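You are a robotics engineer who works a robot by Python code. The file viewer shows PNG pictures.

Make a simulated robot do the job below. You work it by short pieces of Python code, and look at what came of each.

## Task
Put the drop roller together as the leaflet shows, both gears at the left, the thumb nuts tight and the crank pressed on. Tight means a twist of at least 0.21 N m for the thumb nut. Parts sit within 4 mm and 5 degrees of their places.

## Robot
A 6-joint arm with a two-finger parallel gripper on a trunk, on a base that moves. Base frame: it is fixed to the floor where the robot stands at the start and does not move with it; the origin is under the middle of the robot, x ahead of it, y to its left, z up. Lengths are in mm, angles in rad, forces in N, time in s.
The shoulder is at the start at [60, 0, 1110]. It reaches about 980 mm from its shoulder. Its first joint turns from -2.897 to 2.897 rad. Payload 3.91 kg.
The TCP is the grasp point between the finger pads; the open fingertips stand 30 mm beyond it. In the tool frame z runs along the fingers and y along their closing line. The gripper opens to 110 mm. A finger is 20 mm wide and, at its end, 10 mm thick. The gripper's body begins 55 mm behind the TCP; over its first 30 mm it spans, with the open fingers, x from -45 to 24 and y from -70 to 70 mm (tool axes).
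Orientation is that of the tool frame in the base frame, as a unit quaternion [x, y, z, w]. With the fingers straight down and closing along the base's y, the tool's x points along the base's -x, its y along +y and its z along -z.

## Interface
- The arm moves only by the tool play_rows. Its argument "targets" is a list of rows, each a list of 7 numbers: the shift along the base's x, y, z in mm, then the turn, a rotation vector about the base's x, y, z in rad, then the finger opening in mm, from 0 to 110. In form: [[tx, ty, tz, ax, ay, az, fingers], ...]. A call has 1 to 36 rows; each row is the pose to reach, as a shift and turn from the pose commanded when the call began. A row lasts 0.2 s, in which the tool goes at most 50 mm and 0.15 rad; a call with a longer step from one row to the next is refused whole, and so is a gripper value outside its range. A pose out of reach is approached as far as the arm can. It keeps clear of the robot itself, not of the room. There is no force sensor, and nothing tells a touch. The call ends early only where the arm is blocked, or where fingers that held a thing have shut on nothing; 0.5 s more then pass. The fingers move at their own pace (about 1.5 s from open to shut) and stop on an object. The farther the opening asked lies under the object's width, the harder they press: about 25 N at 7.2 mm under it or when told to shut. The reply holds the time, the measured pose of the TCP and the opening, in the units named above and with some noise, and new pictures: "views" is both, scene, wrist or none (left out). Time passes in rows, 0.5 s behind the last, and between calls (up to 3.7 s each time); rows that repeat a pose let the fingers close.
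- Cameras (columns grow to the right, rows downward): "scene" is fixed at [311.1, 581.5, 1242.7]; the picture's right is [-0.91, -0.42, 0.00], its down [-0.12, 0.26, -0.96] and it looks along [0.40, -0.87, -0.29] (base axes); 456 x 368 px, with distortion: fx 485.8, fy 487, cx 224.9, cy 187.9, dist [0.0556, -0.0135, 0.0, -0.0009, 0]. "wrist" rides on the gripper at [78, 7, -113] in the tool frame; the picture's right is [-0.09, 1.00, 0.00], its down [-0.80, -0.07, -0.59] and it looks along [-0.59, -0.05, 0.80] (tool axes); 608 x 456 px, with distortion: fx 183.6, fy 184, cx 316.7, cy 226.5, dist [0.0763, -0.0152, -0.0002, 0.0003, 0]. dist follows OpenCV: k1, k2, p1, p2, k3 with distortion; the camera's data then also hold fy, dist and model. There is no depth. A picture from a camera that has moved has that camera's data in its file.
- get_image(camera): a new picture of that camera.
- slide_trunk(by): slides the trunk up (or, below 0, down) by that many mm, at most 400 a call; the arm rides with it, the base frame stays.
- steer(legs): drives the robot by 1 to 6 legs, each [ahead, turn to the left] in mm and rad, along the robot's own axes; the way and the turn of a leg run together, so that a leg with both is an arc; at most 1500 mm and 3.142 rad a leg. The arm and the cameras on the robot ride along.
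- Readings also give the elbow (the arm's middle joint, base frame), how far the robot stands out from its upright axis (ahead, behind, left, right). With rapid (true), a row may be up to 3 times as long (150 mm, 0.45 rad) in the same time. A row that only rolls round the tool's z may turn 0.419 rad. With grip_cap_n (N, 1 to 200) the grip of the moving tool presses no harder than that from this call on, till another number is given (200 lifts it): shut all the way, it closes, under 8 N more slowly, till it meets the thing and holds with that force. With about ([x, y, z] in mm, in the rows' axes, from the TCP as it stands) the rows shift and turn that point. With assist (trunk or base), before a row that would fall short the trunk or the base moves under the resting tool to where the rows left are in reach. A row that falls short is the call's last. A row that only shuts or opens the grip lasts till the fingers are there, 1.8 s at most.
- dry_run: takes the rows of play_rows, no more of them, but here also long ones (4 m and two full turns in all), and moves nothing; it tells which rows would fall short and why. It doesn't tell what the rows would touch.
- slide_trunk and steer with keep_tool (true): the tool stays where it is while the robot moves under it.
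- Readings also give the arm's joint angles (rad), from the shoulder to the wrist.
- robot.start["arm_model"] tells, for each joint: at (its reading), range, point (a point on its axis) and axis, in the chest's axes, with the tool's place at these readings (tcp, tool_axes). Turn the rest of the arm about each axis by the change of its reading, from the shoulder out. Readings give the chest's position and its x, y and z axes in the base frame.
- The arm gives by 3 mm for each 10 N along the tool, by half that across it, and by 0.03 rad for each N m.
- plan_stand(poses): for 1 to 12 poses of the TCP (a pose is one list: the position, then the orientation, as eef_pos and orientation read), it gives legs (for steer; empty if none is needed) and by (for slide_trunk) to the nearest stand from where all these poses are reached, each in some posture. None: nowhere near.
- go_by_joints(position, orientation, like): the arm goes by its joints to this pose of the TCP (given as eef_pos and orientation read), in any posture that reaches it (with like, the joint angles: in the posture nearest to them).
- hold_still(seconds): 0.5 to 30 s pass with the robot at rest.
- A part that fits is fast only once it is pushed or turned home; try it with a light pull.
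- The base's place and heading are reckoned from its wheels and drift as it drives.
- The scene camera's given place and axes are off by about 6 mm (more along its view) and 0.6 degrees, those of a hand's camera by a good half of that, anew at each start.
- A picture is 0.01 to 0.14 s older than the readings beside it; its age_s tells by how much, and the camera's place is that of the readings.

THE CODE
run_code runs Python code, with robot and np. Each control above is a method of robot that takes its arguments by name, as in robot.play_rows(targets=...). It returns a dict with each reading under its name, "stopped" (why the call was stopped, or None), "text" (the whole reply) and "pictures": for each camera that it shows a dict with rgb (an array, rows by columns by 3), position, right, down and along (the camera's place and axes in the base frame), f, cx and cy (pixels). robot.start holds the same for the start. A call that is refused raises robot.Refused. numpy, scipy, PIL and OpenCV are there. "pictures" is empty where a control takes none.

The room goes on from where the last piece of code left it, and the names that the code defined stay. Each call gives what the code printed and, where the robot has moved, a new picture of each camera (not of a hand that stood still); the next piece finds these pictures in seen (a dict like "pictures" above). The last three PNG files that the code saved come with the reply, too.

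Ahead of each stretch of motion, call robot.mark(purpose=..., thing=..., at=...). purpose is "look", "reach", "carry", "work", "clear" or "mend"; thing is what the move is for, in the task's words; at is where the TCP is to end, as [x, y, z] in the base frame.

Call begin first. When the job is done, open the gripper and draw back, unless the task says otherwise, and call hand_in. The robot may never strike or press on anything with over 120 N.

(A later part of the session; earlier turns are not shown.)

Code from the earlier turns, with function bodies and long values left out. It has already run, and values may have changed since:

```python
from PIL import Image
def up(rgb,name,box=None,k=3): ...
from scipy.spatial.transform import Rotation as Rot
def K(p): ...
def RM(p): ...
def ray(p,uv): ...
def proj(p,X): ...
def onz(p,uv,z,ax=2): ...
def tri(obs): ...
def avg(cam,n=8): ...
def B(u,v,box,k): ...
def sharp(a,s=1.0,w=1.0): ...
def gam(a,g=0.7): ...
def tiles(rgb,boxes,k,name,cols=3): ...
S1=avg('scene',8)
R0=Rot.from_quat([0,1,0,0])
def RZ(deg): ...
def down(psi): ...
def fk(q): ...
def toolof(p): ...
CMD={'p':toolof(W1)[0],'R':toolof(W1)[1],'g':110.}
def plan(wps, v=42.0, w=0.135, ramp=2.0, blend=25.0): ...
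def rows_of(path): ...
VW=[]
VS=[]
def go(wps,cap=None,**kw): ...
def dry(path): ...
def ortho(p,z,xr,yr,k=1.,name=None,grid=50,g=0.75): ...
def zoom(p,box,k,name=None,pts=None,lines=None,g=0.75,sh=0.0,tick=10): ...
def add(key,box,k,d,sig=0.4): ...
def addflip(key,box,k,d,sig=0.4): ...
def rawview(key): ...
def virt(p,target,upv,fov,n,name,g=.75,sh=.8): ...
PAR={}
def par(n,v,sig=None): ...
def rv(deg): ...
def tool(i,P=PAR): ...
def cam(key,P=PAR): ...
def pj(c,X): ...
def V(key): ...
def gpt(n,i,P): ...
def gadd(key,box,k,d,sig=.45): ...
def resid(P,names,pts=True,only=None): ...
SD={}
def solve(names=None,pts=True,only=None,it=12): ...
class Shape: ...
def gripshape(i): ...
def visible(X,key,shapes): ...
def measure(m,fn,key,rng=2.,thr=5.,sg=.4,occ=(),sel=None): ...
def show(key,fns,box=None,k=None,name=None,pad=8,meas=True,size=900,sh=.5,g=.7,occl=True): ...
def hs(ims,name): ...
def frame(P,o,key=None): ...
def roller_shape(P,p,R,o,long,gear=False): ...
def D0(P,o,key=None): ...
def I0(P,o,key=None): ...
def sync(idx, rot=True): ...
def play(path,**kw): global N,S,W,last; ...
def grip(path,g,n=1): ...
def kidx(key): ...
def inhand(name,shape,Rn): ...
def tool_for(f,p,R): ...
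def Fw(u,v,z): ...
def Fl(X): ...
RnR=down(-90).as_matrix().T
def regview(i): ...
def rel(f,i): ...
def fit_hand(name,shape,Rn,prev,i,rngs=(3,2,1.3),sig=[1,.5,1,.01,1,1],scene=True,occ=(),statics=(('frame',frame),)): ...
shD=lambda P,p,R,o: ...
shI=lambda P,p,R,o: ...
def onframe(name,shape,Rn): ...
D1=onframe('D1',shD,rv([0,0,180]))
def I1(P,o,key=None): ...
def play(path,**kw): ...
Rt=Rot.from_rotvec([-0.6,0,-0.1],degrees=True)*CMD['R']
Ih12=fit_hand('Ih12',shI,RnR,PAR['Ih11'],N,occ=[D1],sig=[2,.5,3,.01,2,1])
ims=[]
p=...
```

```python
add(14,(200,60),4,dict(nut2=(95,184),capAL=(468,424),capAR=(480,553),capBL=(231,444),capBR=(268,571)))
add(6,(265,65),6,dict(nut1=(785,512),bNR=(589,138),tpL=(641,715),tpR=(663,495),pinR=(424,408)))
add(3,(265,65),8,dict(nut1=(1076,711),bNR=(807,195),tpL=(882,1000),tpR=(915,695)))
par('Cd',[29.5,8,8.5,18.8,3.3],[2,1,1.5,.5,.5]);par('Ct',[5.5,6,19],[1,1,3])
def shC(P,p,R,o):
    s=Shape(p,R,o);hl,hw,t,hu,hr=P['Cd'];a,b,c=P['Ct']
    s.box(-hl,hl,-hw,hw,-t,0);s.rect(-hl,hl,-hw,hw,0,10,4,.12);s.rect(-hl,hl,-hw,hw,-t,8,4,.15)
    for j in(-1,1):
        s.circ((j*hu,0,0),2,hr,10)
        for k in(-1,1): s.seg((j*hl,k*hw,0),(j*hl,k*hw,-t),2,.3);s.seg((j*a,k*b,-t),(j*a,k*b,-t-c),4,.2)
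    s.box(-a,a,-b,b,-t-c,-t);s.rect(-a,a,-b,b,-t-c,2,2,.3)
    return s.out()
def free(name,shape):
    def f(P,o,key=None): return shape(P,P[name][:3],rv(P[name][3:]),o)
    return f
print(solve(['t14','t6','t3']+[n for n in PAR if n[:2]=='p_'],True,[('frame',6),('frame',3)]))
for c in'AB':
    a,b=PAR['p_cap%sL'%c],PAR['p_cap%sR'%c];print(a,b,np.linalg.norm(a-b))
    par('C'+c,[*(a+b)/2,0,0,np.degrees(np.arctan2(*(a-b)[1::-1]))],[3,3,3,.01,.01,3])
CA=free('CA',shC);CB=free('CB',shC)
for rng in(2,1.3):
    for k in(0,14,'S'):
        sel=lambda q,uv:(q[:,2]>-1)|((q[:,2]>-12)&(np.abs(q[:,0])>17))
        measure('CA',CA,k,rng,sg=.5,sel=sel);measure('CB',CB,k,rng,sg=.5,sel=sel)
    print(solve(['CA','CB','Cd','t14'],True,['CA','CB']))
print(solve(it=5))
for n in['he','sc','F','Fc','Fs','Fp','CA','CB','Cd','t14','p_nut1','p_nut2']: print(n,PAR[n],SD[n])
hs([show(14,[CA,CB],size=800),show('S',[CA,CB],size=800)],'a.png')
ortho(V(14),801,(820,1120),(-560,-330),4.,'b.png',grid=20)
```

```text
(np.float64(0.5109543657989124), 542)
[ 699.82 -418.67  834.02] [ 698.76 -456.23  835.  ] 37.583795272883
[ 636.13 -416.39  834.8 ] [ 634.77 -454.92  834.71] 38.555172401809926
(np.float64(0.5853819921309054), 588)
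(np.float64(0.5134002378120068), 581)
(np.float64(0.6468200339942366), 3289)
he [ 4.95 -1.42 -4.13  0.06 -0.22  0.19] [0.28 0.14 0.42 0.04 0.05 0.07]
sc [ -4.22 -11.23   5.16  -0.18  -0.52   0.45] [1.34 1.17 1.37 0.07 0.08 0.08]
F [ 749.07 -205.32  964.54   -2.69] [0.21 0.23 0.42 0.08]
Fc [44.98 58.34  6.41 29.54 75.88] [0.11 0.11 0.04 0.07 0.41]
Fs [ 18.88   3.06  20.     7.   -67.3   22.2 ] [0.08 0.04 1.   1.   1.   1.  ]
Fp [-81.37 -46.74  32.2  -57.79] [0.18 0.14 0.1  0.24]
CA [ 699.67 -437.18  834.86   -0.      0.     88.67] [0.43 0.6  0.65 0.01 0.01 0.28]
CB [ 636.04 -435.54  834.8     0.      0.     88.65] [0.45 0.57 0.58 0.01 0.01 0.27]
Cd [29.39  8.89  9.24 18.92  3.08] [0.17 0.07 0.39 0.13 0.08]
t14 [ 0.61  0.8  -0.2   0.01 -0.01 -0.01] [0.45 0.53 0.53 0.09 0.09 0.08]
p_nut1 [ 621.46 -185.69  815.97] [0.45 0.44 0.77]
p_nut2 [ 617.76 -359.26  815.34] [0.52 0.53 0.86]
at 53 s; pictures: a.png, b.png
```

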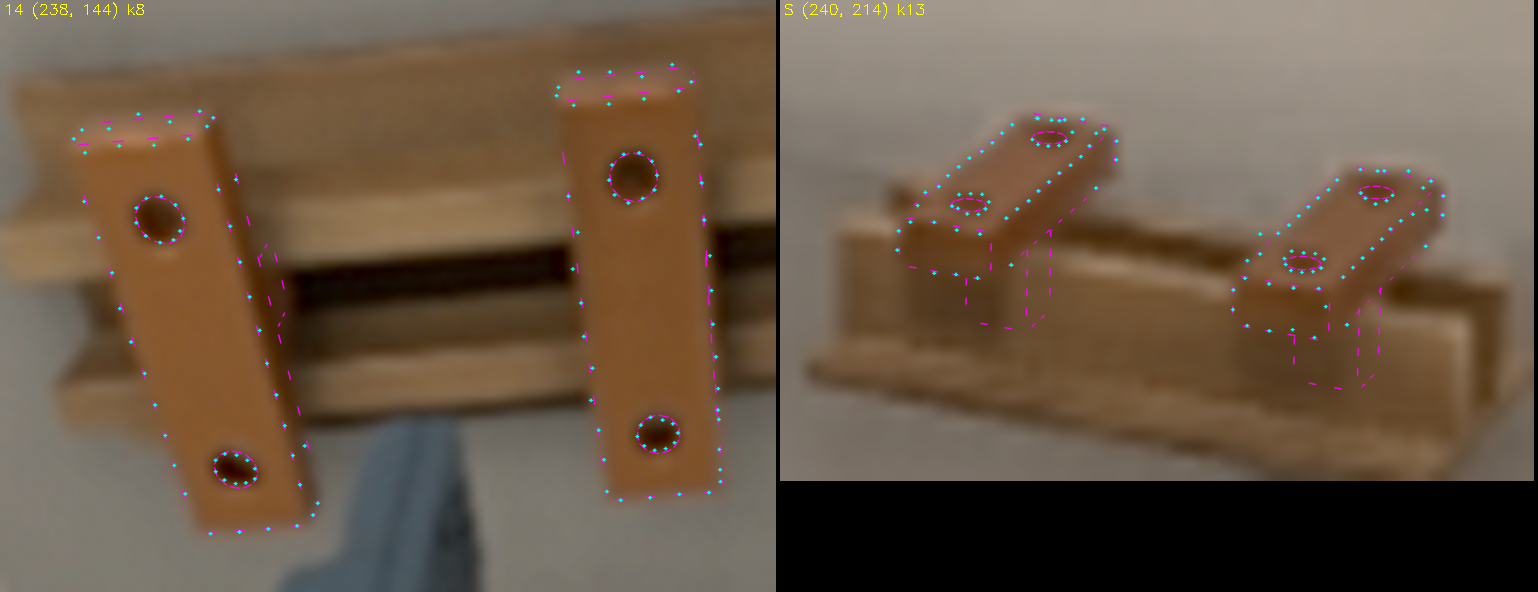

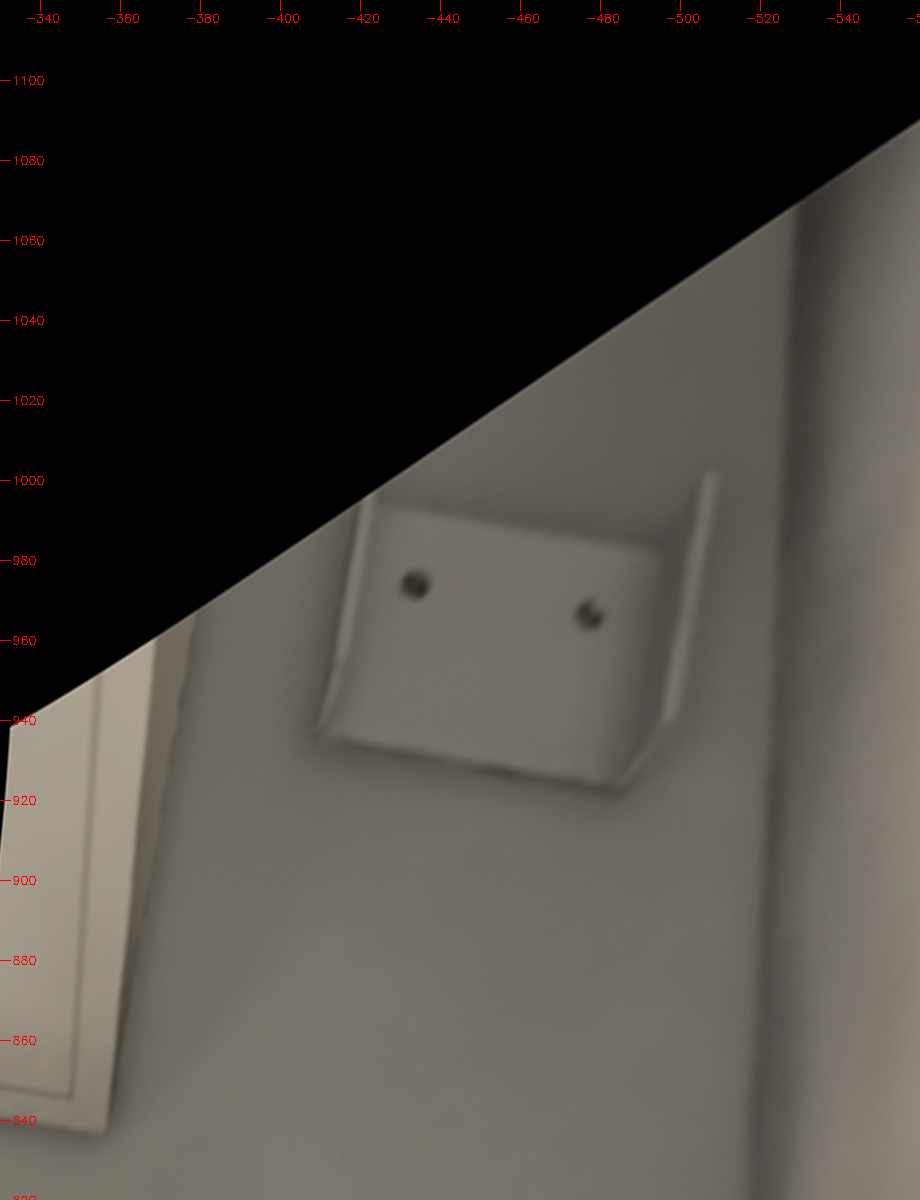

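```python
tgt=PAR['CA'][:3]+[-.4,-.3,21.0];Rt=down(PAR['CA'][5]-180+.15)
robot.mark(purpose="reach",thing="first bearing cap",at=tgt.round(0).tolist())
play(grip(plan([(tgt,Rt,34,14)]),0,2))
RnC=R0.as_matrix().T
Ch15=fit_hand('Ch15',shC,RnC,[0,0,22,0,0,0],N,statics=(('CB',CB),),sig=[1.5,.5,1.5,.5,.5,1],scene=False)
hs([show(N,[Ch15,CB],box=(205,125,385,265),k=5),show(('S',N),[Ch15,CB],box=(230,190,310,270),k=9)],'a.png')
```

```text
view 15 rows 9 t 55.8 stopped None open 17.5 q [0.709, 1.051, 0.0, 1.234, 0.0, 0.855, 0.883] trunk 75.0
 cmd [ 699.27 -437.48  855.86] err [-1.01  0.16  1.31] fk err [-1.02 -0.3   1.73] rot err [-0.03 -0.02 -0.05]
Ch15 (np.float64(0.6247565761593245), 119) [-0.51  0.1  21.64 -0.11  0.16  0.14] sd [0.39 0.12 0.69 0.49 0.43 0.31] t [ 0.67  0.27 -0.96  0.02 -0.01  0.  ]
 in frame [ -39.1  -234.36 -129.97] [-88.68  -0.14   0.16]
at 56 s; pictures: scene, wrist, a.png
```

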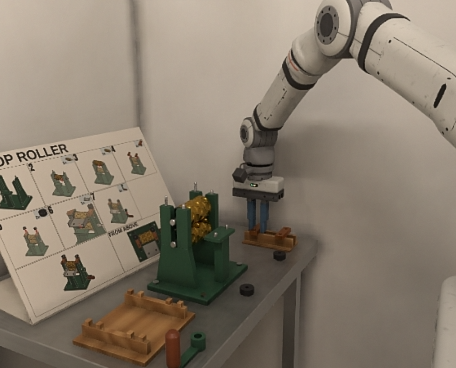

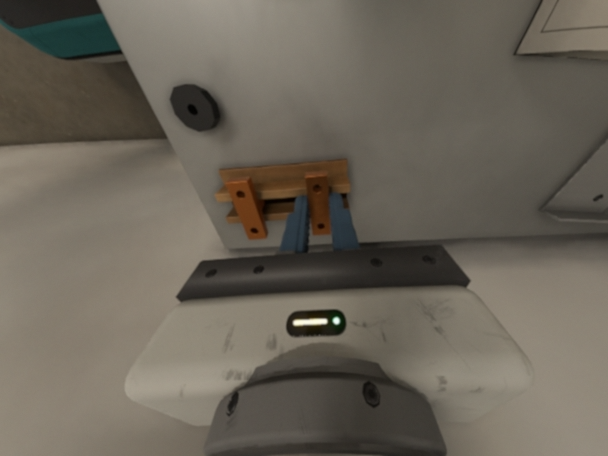

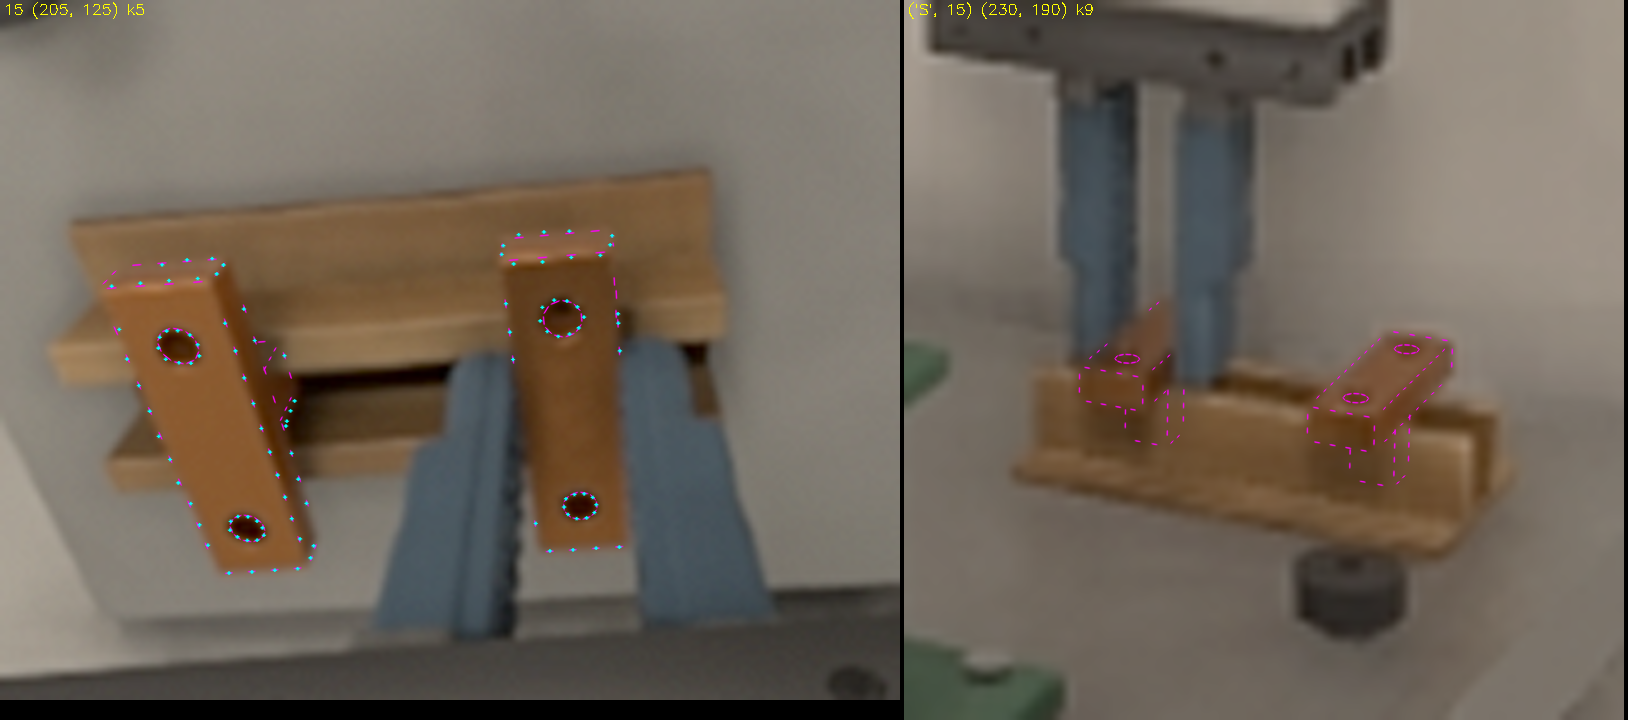

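```python
vc=(PAR['Fc'][0]+PAR['Fc'][1])/2;RF=rv([0,0,PAR['F'][3]])
pt,Rt=tool_for(Ch15,Fw(0,vc,35),RF);Rt=down(PAR['F'][3]);print(pt)
robot.mark(purpose="carry",thing="left bearing cap",at=(pt-[0,0,26]).round(0).tolist())
go([(CMD['p']+[0,0,35],CMD['R'],0,14),((705,-400,990),down(-65),0,34),((735,-300,1052),down(-30),0,34),((pt[0],pt[1],1050),Rt,0,34),(pt,Rt,0,12)],w=.14,blend=18,ramp=2.5)
par('I2',[-.3,.9,-25.8,0,0,0],[1,1.5,1.5,.3,.01,.5]);I2=onframe('I2',shI,rv([0,0,180]))
Ch16=fit_hand('Ch16',shC,RnC,PAR['Ch15'],N,occ=[D1,I2],sig=[1,.5,1,.5,1,1],rngs=(2.5,1.5,1.2))
hs([show(N,[Ch16,frame],box=(205,105,385,265),k=5),show(('S',N),[Ch16,frame],box=(145,150,225,240),k=9)],'a.png')
```

```text
[ 750.92 -153.74 1021.17]
view 16 rows 20 t 60.1 stopped None open 17.5 q [0.264, 0.616, 0.0, 1.587, -0.002, 0.941, -0.215] trunk 75.0
 cmd [ 750.92 -153.74 1021.17] err [ 0.59 -0.21  1.41] fk err [0.35 0.29 0.81] rot err [-0.1   0.14 -0.07]
Ch16 (np.float64(0.5991892411546822), 182) [-0.22  0.03 21.78 -0.18 -0.7  -0.15] sd [0.18 0.11 0.29 0.46 0.36 0.31] t [-0.06  0.84 -0.4  -0.03 -0.05 -0.04]
 in frame [ 0.11 52.24 35.87] [ 0.03 -0.62  0.05]
at 60 s; pictures: scene, wrist, a.png
```

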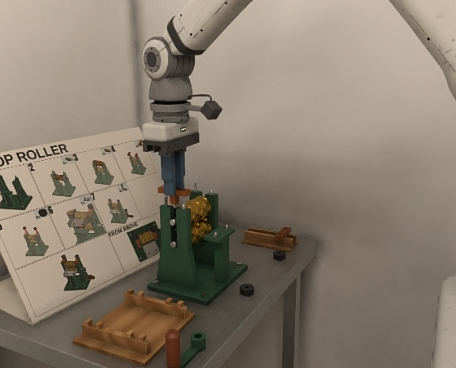

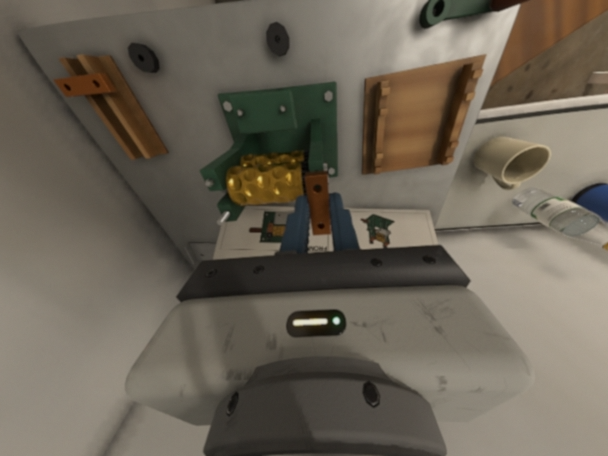

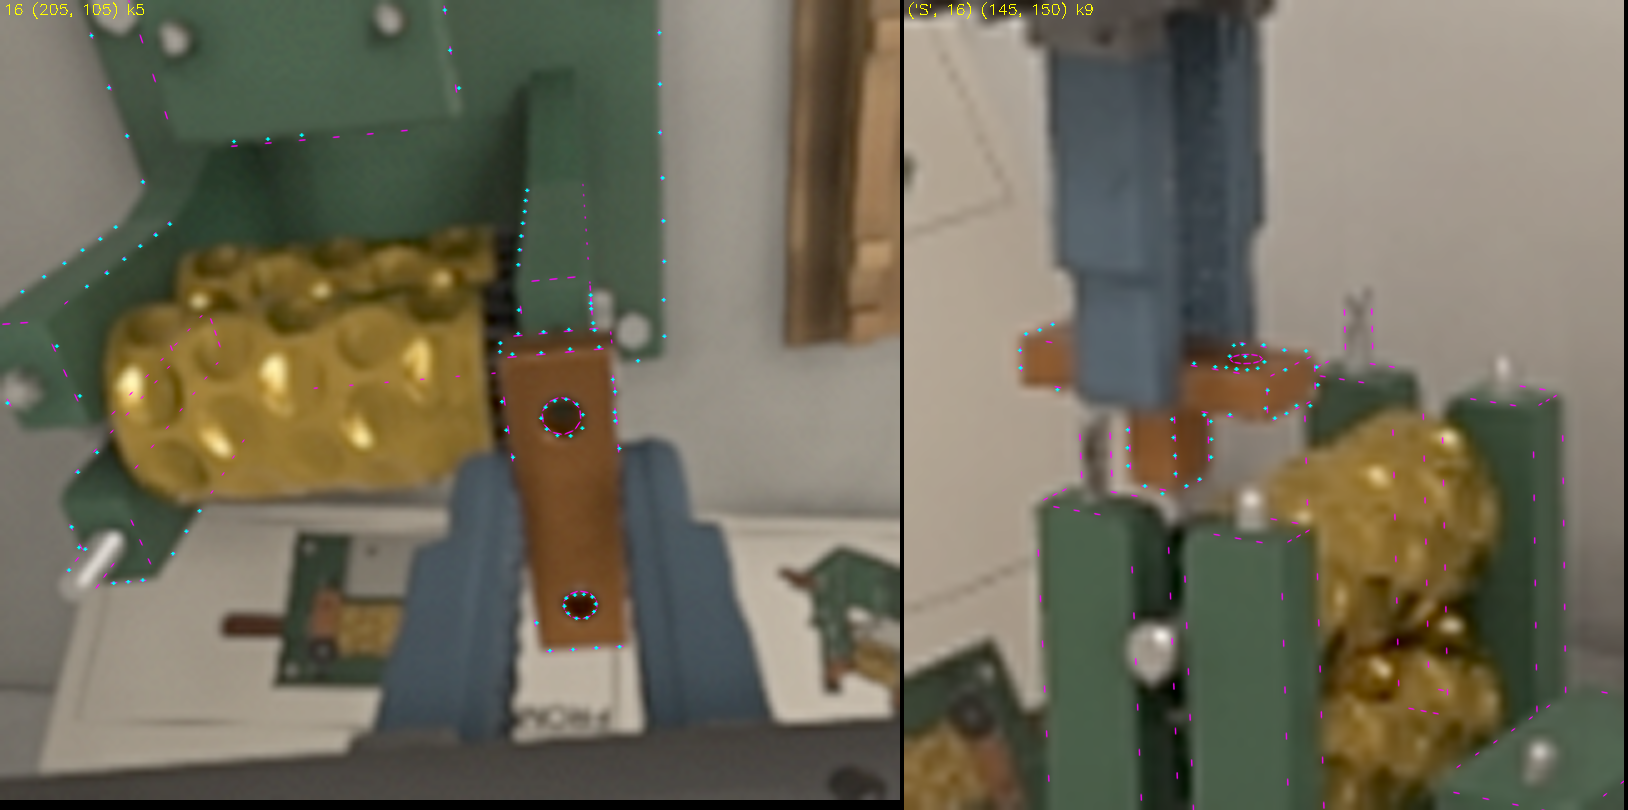

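```python
print(solve(it=4));print(rel(Ch16,16),PAR['Fc'],PAR['F'],PAR['he'],PAR['Ct'],PAR['Cd'])
vc=(PAR['Fc'][0]+PAR['Fc'][1])/2;RF=rv([0,0,PAR['F'][3]])
e=rel(Ch16,16)[0];p=CMD['p']+RF@np.array([-e[0],vc-e[1],0])
go([(p+[0,0,-2],CMD['R'],0,2),(p+[0,0,-12],CMD['R'],0,3)],blend=1)
Ch17=fit_hand('Ch17',shC,RnC,PAR['Ch16'],N,occ=[D1,I2],sig=[1,.5,1.5,.5,3,1],rngs=(2.5,1.5,1.2))
hs([show(N,[Ch17,frame],box=(205,105,385,265),k=5),show(('S',N),[Ch17],box=(145,150,225,240),k=9)],'a.png')
```

```text
(np.float64(0.6398399741001844), 3596)
(array([ 0.14, 52.25, 35.85]), array([ 0.02, -0.4 ,  0.03])) [44.91 58.34  6.4  29.52 75.86] [ 749.08 -205.36  964.52   -2.69] [ 4.95 -1.41 -4.15  0.06 -0.22  0.2 ] [ 5.78  6.7  18.5 ] [29.51  8.87  9.34 18.92  3.12]
view 17 rows 7 t 61.6 stopped None open 17.5 q [0.265, 0.628, 0.0, 1.6, -0.002, 0.913, -0.218] trunk 75.0
 cmd [ 750.75 -154.36 1009.17] err [-0.34  0.11  1.45] fk err [-0.16  0.5   1.68] rot err [-0.11 -0.01  0.01]
Ch17 (np.float64(0.6113504369288225), 180) [-0.44  0.06 21.97 -0.18 -0.17 -0.26] sd [0.17 0.12 0.29 0.46 0.37 0.31] t [-0.04  0.06  0.42 -0.01 -0.01 -0.06]
 in frame [-0.67 51.18 24.55] [ 0.22 -0.2   0.06]
at 62 s; pictures: scene, wrist, a.png
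```

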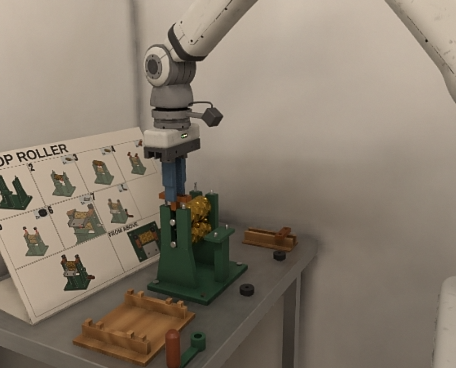

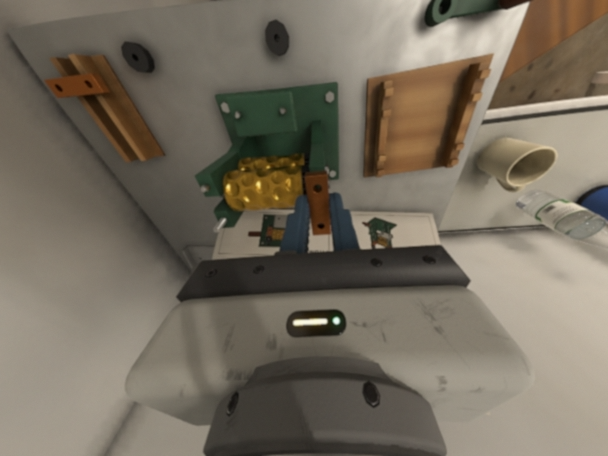

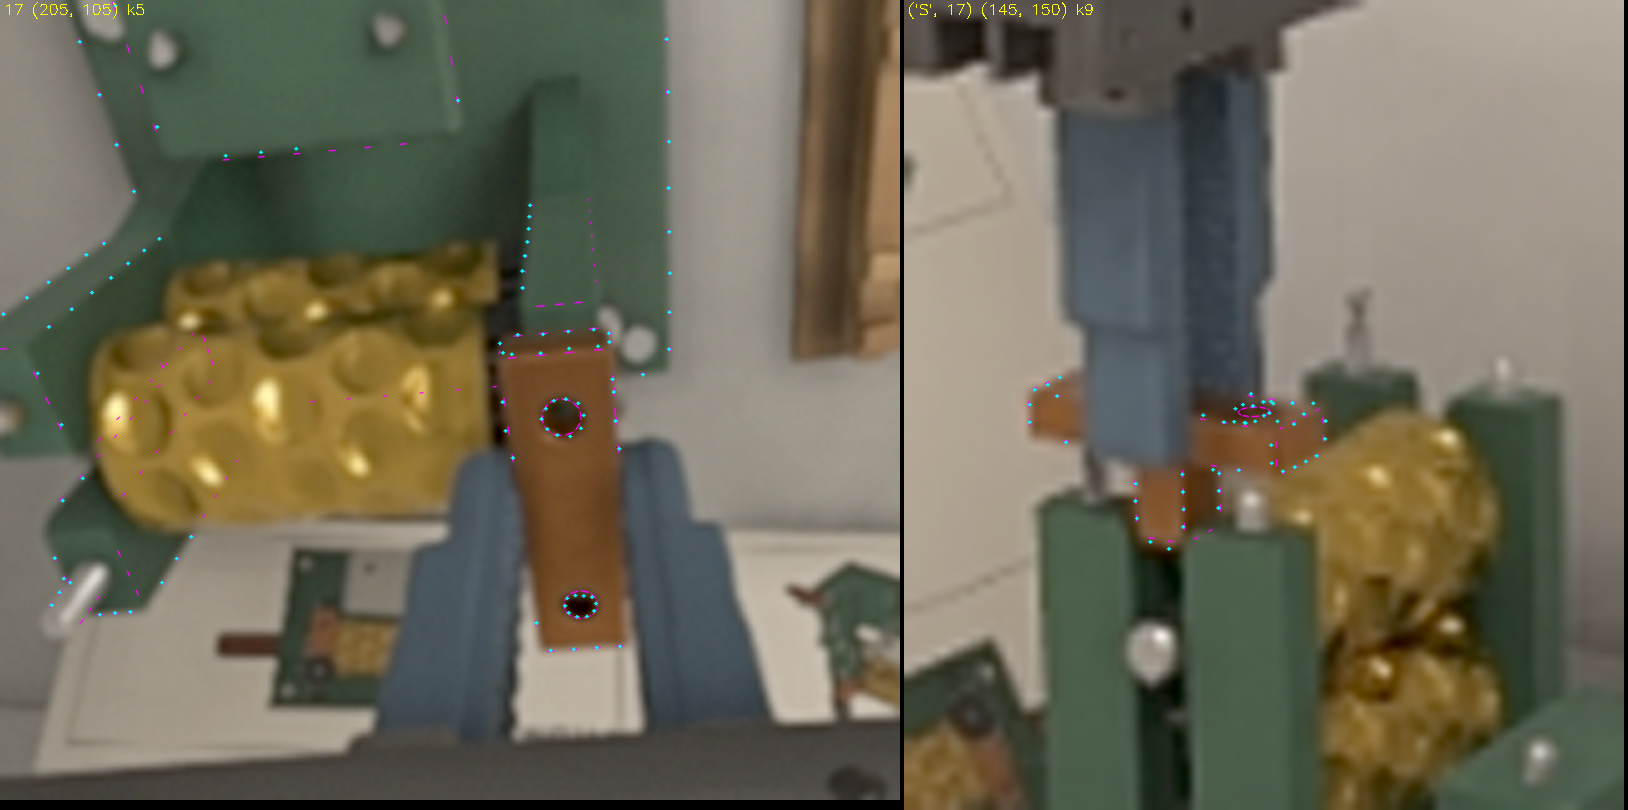

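```python
p=CMD['p']+RF@np.array([.5,.3,0])
go([(p+[0,0,-4],CMD['R'],0,3),(p+[0,0,-16.8],CMD['R'],0,3.5)],blend=1)
Ch18=fit_hand('Ch18',shC,RnC,PAR['Ch17'],N,occ=[D1,I2],sig=[1,.5,1.5,.5,3,1],rngs=(2.5,1.5,1.2))
hs([show(N,[Ch18,frame],box=(185,105,365,265),k=5),show(('S',N),[Ch18],box=(145,150,225,240),k=9)],'a.png')
```

```text
view 18 rows 8 t 63.3 stopped None open 17.5 q [0.265, 0.651, 0.0, 1.606, -0.002, 0.887, -0.216] trunk 75.0
 cmd [ 751.26 -154.09  992.37] err [ 0.3  -0.22  3.71] fk err [-0.26  0.12  3.22] rot err [-0.11  0.16 -0.05]
Ch18 (np.float64(0.6101604357993076), 173) [-0.52  0.03 22.37 -0.09 -0.8  -0.32] sd [0.17 0.16 0.29 0.46 0.42 0.42] t [-0.53  0.59  0.16 -0.02 -0.13  0.02]
 in frame [ 0.03 51.66  9.35] [ 0.29 -0.78 -0.04]
at 63 s; pictures: scene, wrist, a.png
```

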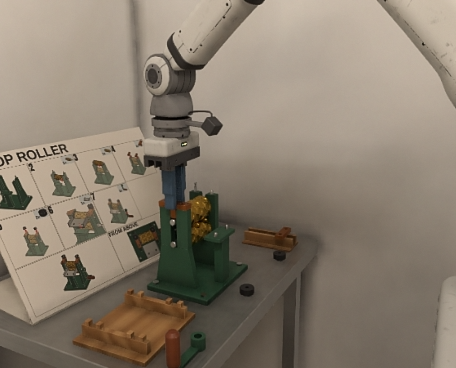

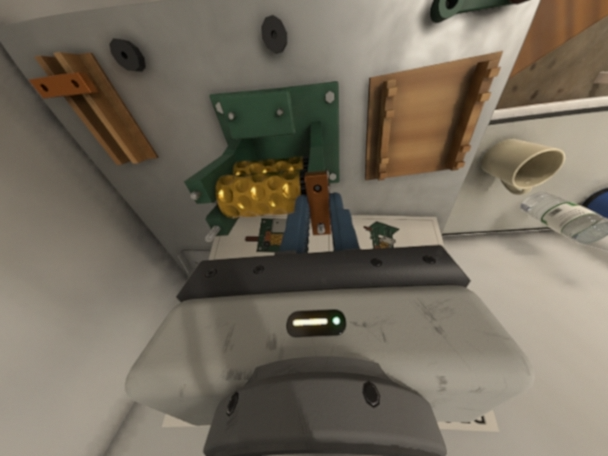

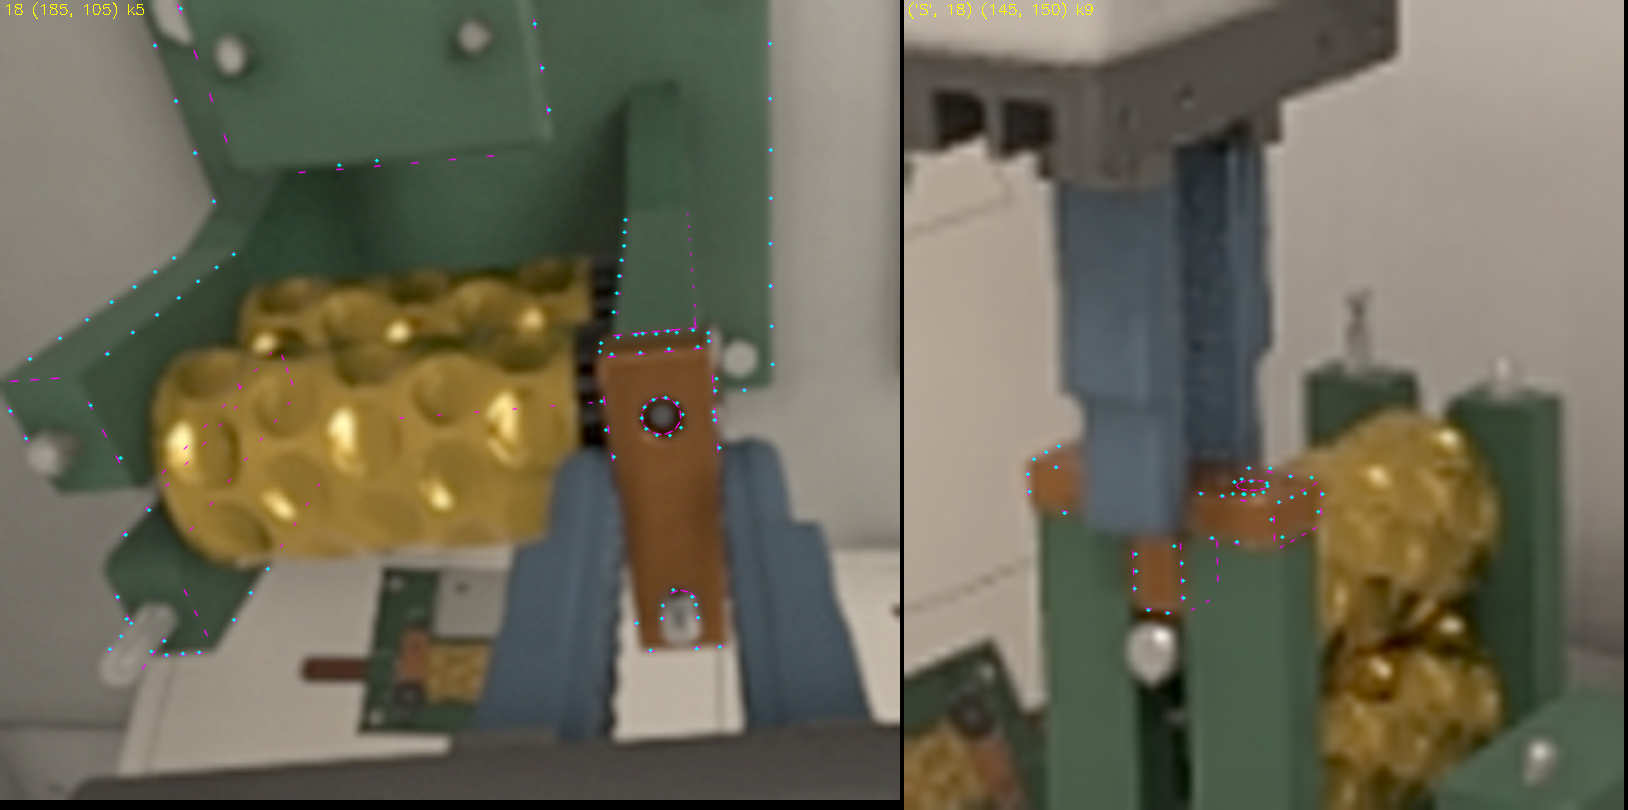

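```python
robot.mark(purpose="clear",thing="left bearing cap",at=[751,-154,1032])
play(grip([],34)+plan([((CMD['p'][0],CMD['p'][1],1032),CMD['R'],34,25)]))
tgt=PAR['CB'][:3]+[-.1,-.2,20.8];Rt=down(PAR['CB'][5]-180+.1)
robot.mark(purpose="reach",thing="second bearing cap",at=tgt.round(0).tolist())
play(grip(plan([((680,-305,1032),down(-45),34),((tgt[0],tgt[1],905),Rt,34),(tgt,Rt,34,14)],w=.145,blend=20),0,2))
Ch20=fit_hand('Ch20',shC,RnC,[0,0,22,0,0,0],N,statics=(),sig=[1.5,.5,1.5,.5,.5,1],scene=False)
hs([show(N,[Ch20],box=(235,85,405,265),k=5),show(('S',N),[Ch20],box=(230,190,310,270),k=9)],'a.png')
```

```text
view 19 rows 5 t 65.1 stopped None open 34.5 q [0.265, 0.602, 0.0, 1.58, 0.0, 0.96, -0.218] trunk 75.0
 cmd [ 751.26 -154.09 1032.  ] err [ 0.04 -0.42  0.12] fk err [-0.06  0.4   0.39] rot err [-0.01  0.07 -0.05]
view 20 rows 19 t 69.8 stopped None open 17.5 q [0.773, 0.951, 0.0, 1.459, 0.003, 0.728, 0.817] trunk 75.0
 cmd [ 635.88 -435.79  855.65] err [ 0.32 -0.74  0.45] fk err [ 0.04 -0.53  1.37] rot err [-0.01 -0.21  0.05]
Ch20 (np.float64(0.5898873262767972), 52) [-0.44  0.07 21.4  -0.07  0.1  -0.31] sd [0.41 0.12 0.72 0.49 0.43 0.32] t [-0. -0. -0.  0.  0.  0.]
 in frame [-101.75 -236.66 -129.82] [-88.27  -0.27   0.1 ]
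at 70 s; pictures: scene, wrist, a.png
```

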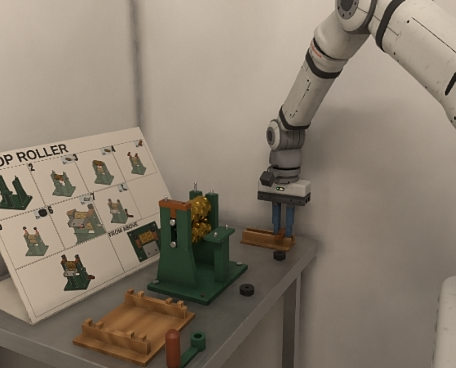

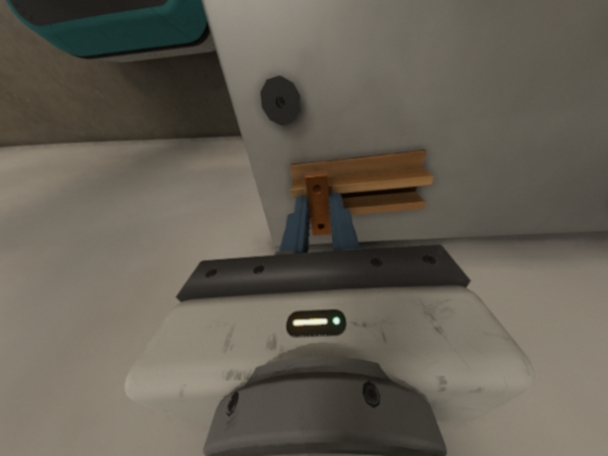

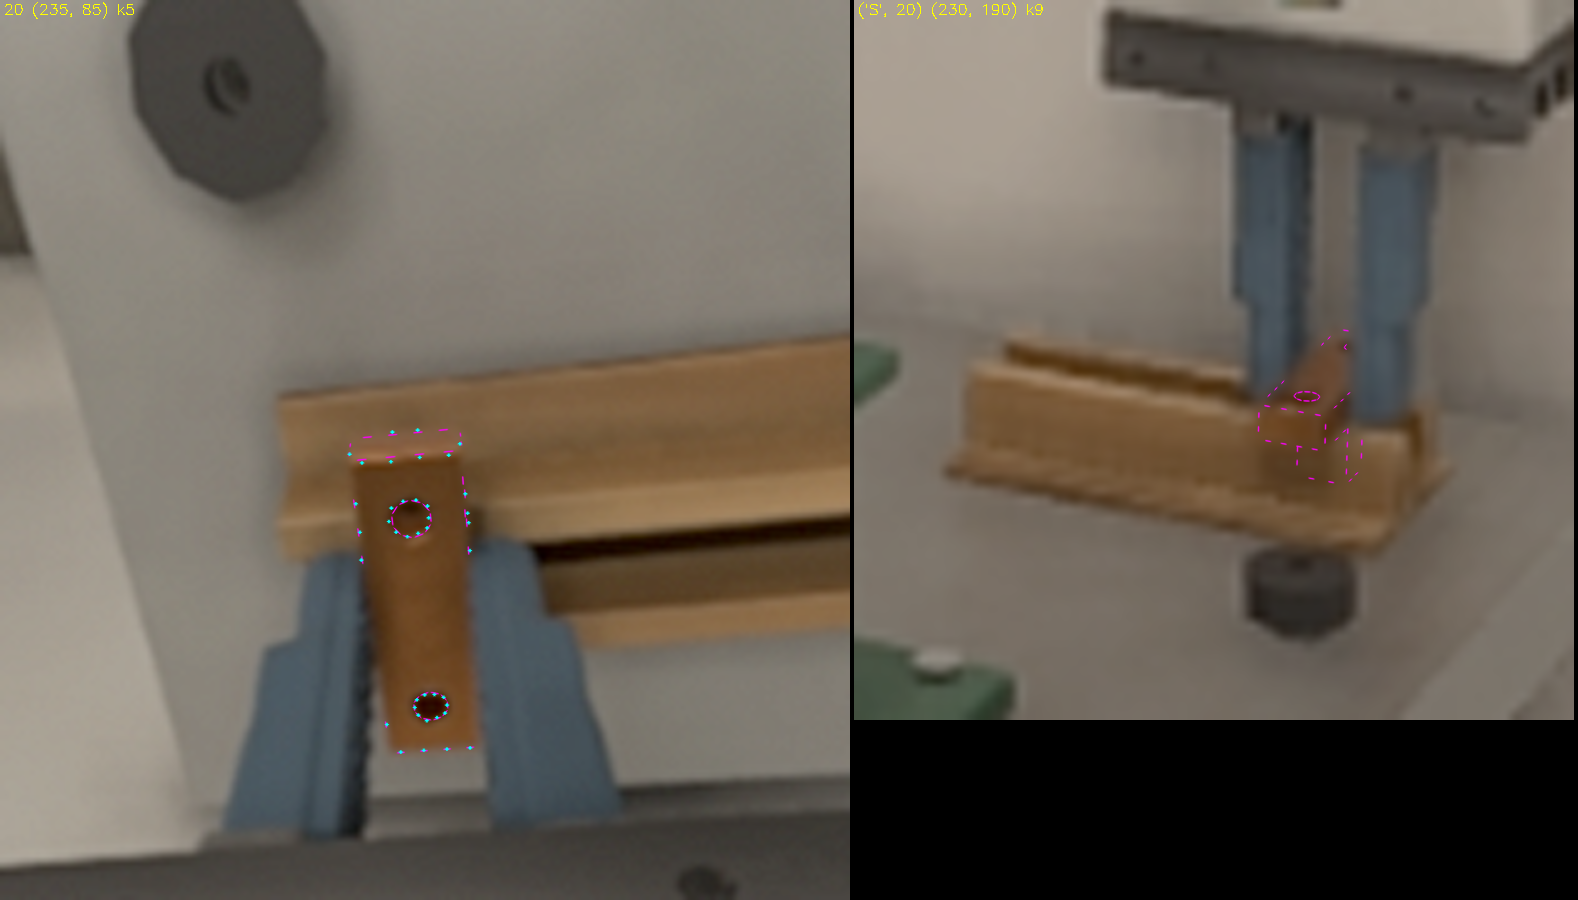

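```python
pt,Rt=tool_for(Ch20,Fw(0,-vc-.2,33),RF);Rt=down(PAR['F'][3]-.15);print(pt)
robot.mark(purpose="carry",thing="right bearing cap",at=(pt-[0,0,24]).round(0).tolist())
go([(CMD['p']+[0,0,35],CMD['R'],0,14),((655,-405,985),down(-65),0,34),((705,-320,1046),down(-28),0,34),((pt[0],pt[1],1046),Rt,0,30),(pt,Rt,0,12)],w=.14,blend=16,ramp=2.5)
par('CL',[0,vc,9.35,0,0,0],[.5,.5,.5,.1,.1,.5]);CL=onframe('CL',shC,np.eye(3))
par('CR',[0,-vc,9.35,0,0,0],[.5,.5,.5,.1,.1,.5]);CR=onframe('CR',shC,np.eye(3))
Ch21=fit_hand('Ch21',shC,RnC,PAR['Ch20'],N,occ=[D1,I2,CL],sig=[1,.5,1,.5,1,1],rngs=(2.5,1.5,1.2))
hs([show(N,[Ch21,frame,CL],box=(285,85,485,265),k=5),show(('S',N),[Ch21],box=(150,140,230,230),k=9)],'a.png')
```

```text
[ 746.17 -257.14 1018.91]
view 21 rows 19 t 73.9 stopped None open 17.5 q [0.431, 0.689, 0.0, 1.459, 0.003, 0.998, -0.386] trunk 75.0
 cmd [ 746.17 -257.14 1018.91] err [0.51 0.17 0.33] fk err [0.46 0.23 1.07] rot err [0.23 0.2  0.14]
Ch21 (np.float64(0.573642510641552), 178) [ 0.1   0.18 20.73 -0.18 -0.14  0.04] sd [0.2  0.11 0.35 0.46 0.37 0.29] t [-0.18  0.86 -0.26  0.    0.03  0.03]
 in frame [ -0.38 -50.55  33.75] [-0.02  0.11  0.41]
at 74 s; pictures: scene, wrist, a.png
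```

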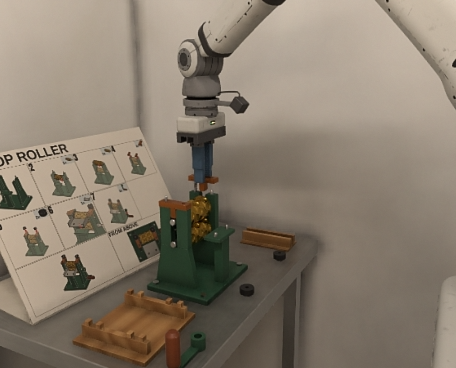

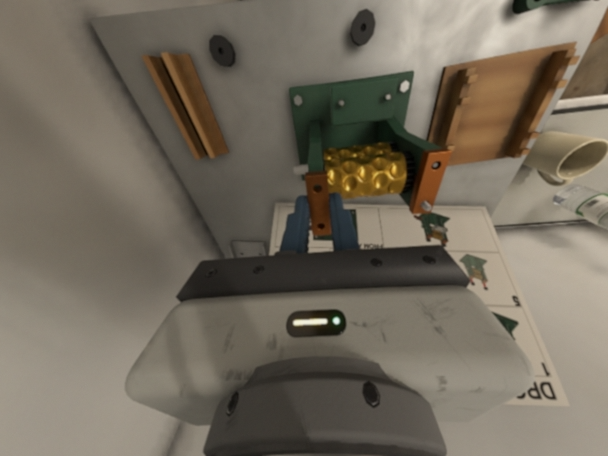

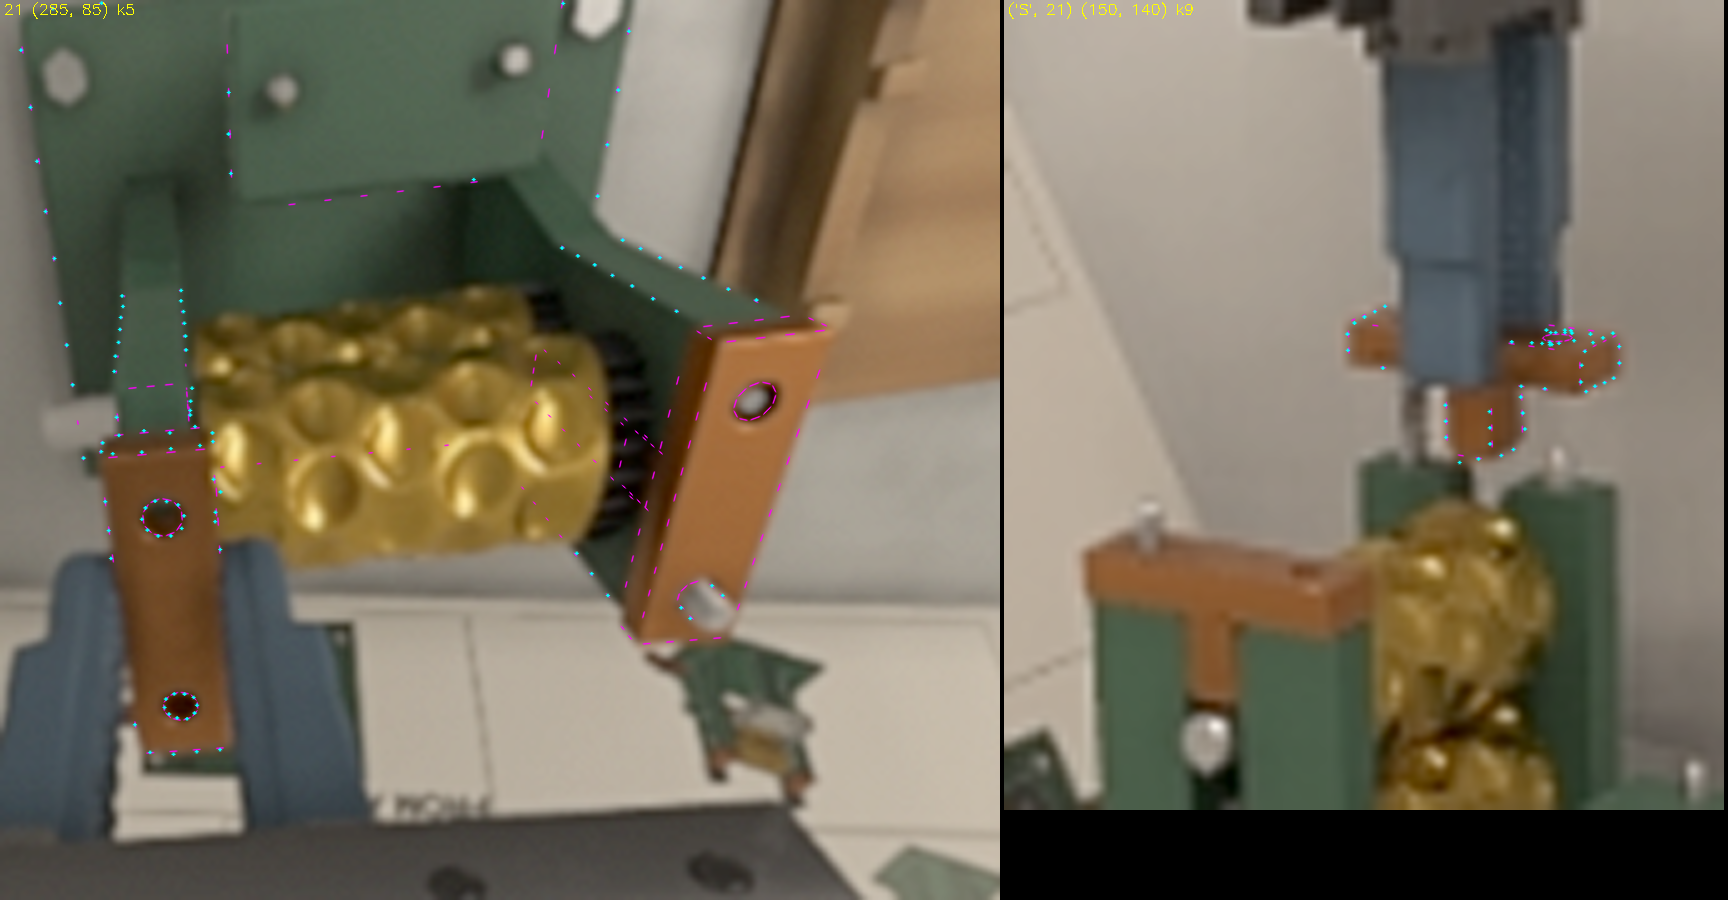

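```python
p=CMD['p']+RF@np.array([.4,-.9,0])
go([(p+[0,0,-1.5],CMD['R'],0,2),(p+[0,0,-10],CMD['R'],0,3)],blend=1)
Ch22=fit_hand('Ch22',shC,RnC,PAR['Ch21'],N,occ=[D1,I2,CL],sig=[1,.5,1.5,.5,3,1],rngs=(2.5,1.5,1.2))
e,a=rel(Ch22,N)
if abs(e[2]-23.9)<1.3 and abs(a[1])<1.5:
    p=CMD['p']+RF@np.array([-.7*e[0],.7*(-vc-e[1]),0])
    go([(p+[0,0,-4],CMD['R'],0,3),(p+[0,0,9.35-e[2]-1.4],CMD['R'],0,3.5)],blend=1)
    Ch23=fit_hand('Ch23',shC,RnC,PAR['Ch22'],N,occ=[D1,I2,CL],sig=[1,.5,1.5,.5,3,1],rngs=(2.5,1.5,1.2));f=Ch23
else: f=Ch22
hs([show(N,[f,frame,CL],box=(285,85,485,265),k=5),show(('S',N),[f],box=(150,140,230,230),k=9)],'a.png')
```

```text
view 22 rows 6 t 75.6 stopped None open 17.5 q [0.433, 0.703, 0.0, 1.466, 0.003, 0.979, -0.386] trunk 75.0
 cmd [ 746.53 -258.06 1008.91] err [-0.63 -0.33 -0.32] fk err [-0.5   0.07  0.17] rot err [0.25 0.29 0.05]
Ch22 (np.float64(0.5978121079033132), 163) [ 0.31  0.13 20.52 -0.09 -0.21  0.2 ] sd [0.2  0.12 0.38 0.47 0.42 0.32] t [ 0.51  1.29 -0.12  0.02 -0.06  0.02]
 in frame [ -0.63 -51.58  23.44] [-0.28  0.03  0.35]
view 23 rows 7 t 77.1 stopped None open 17.5 q [0.433, 0.721, 0.0, 1.477, 0.003, 0.948, -0.386] trunk 75.0
 cmd [ 746.97 -258.11  993.42] err [-0.94 -0.57  1.19] fk err [-0.82  0.05  1.03] rot err [0.2  0.17 0.02]
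Ch23 (np.float64(0.6185771170592947), 150) [ 0.59  0.34 19.94 -0.02 -0.38 -0.14] sd [0.22 0.15 0.42 0.48 0.48 0.39] t [ 0.34  1.77  0.08 -0.01 -0.03  0.05]
 in frame [ -0.93 -51.22  10.24] [ 0.07 -0.23  0.21]
at 77 s; pictures: scene, wrist, a.png
```

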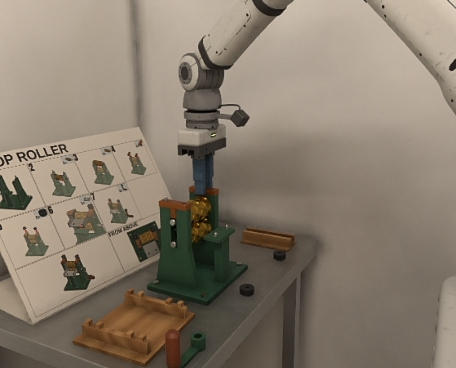

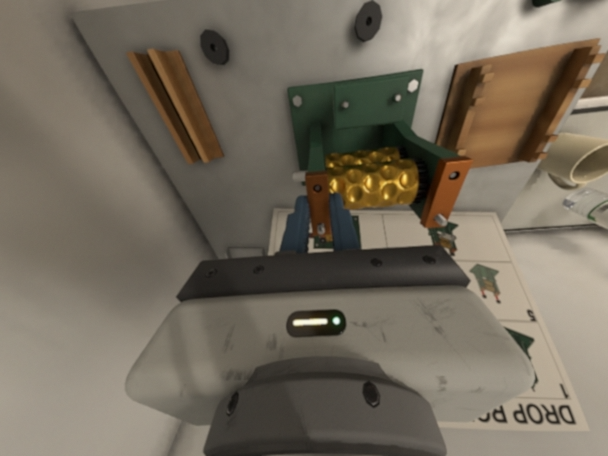

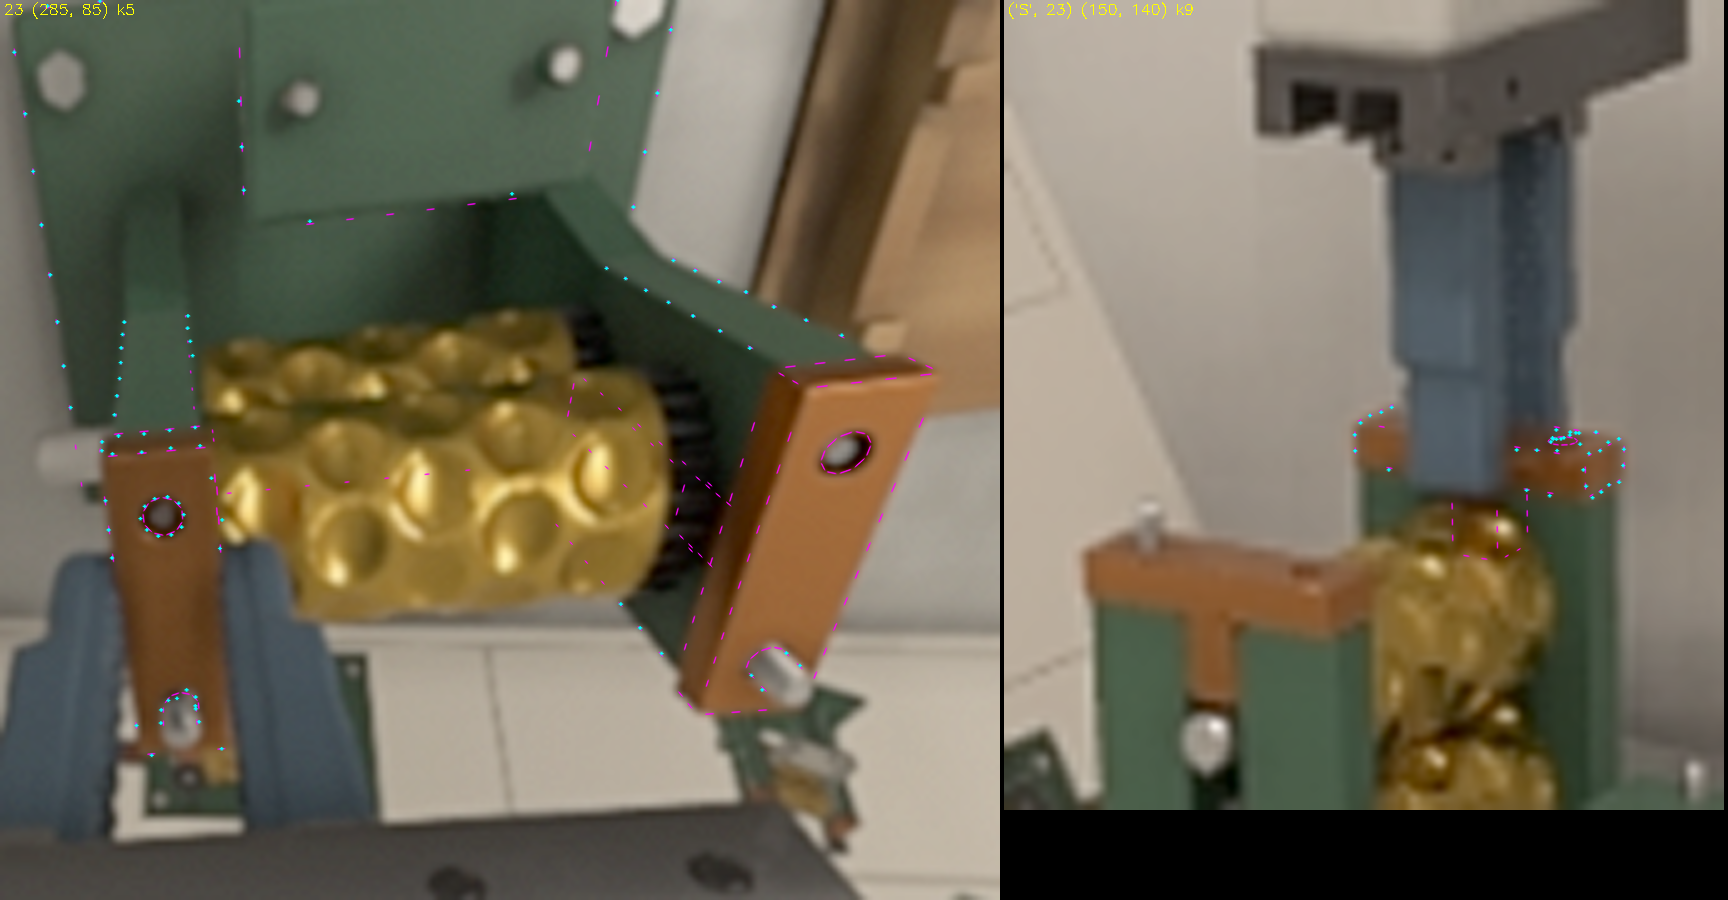

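```python
ims=[]
for k in(14,15,20):
    c=PAR['p_nut2'];ims.append(ortho(V(k),815.5,(c[0]-24,c[0]+24),(c[1]-24,c[1]+24),9.,grid=10,g=.55))
i2=[]
for k in(0,6,21):
    c=PAR['p_nut1'];i2.append(ortho(V(k),815.5,(c[0]-24,c[0]+24),(c[1]-24,c[1]+24),9.,grid=10,g=.55))
Image.fromarray(np.vstack([np.hstack([a[:430,:430] for a in ims]),np.hstack([a[:430,:430] for a in i2])])).save('a.png')
hs([zoom(S1,(232,275,262,303),16,g=.5),zoom(S1,(264,241,294,269),16,g=.5),zoom(VW[18],(100,28,156,82),8,g=.5,sh=.7)],'b.png')
```

```text
at 77 s; pictures: a.png, b.png
```

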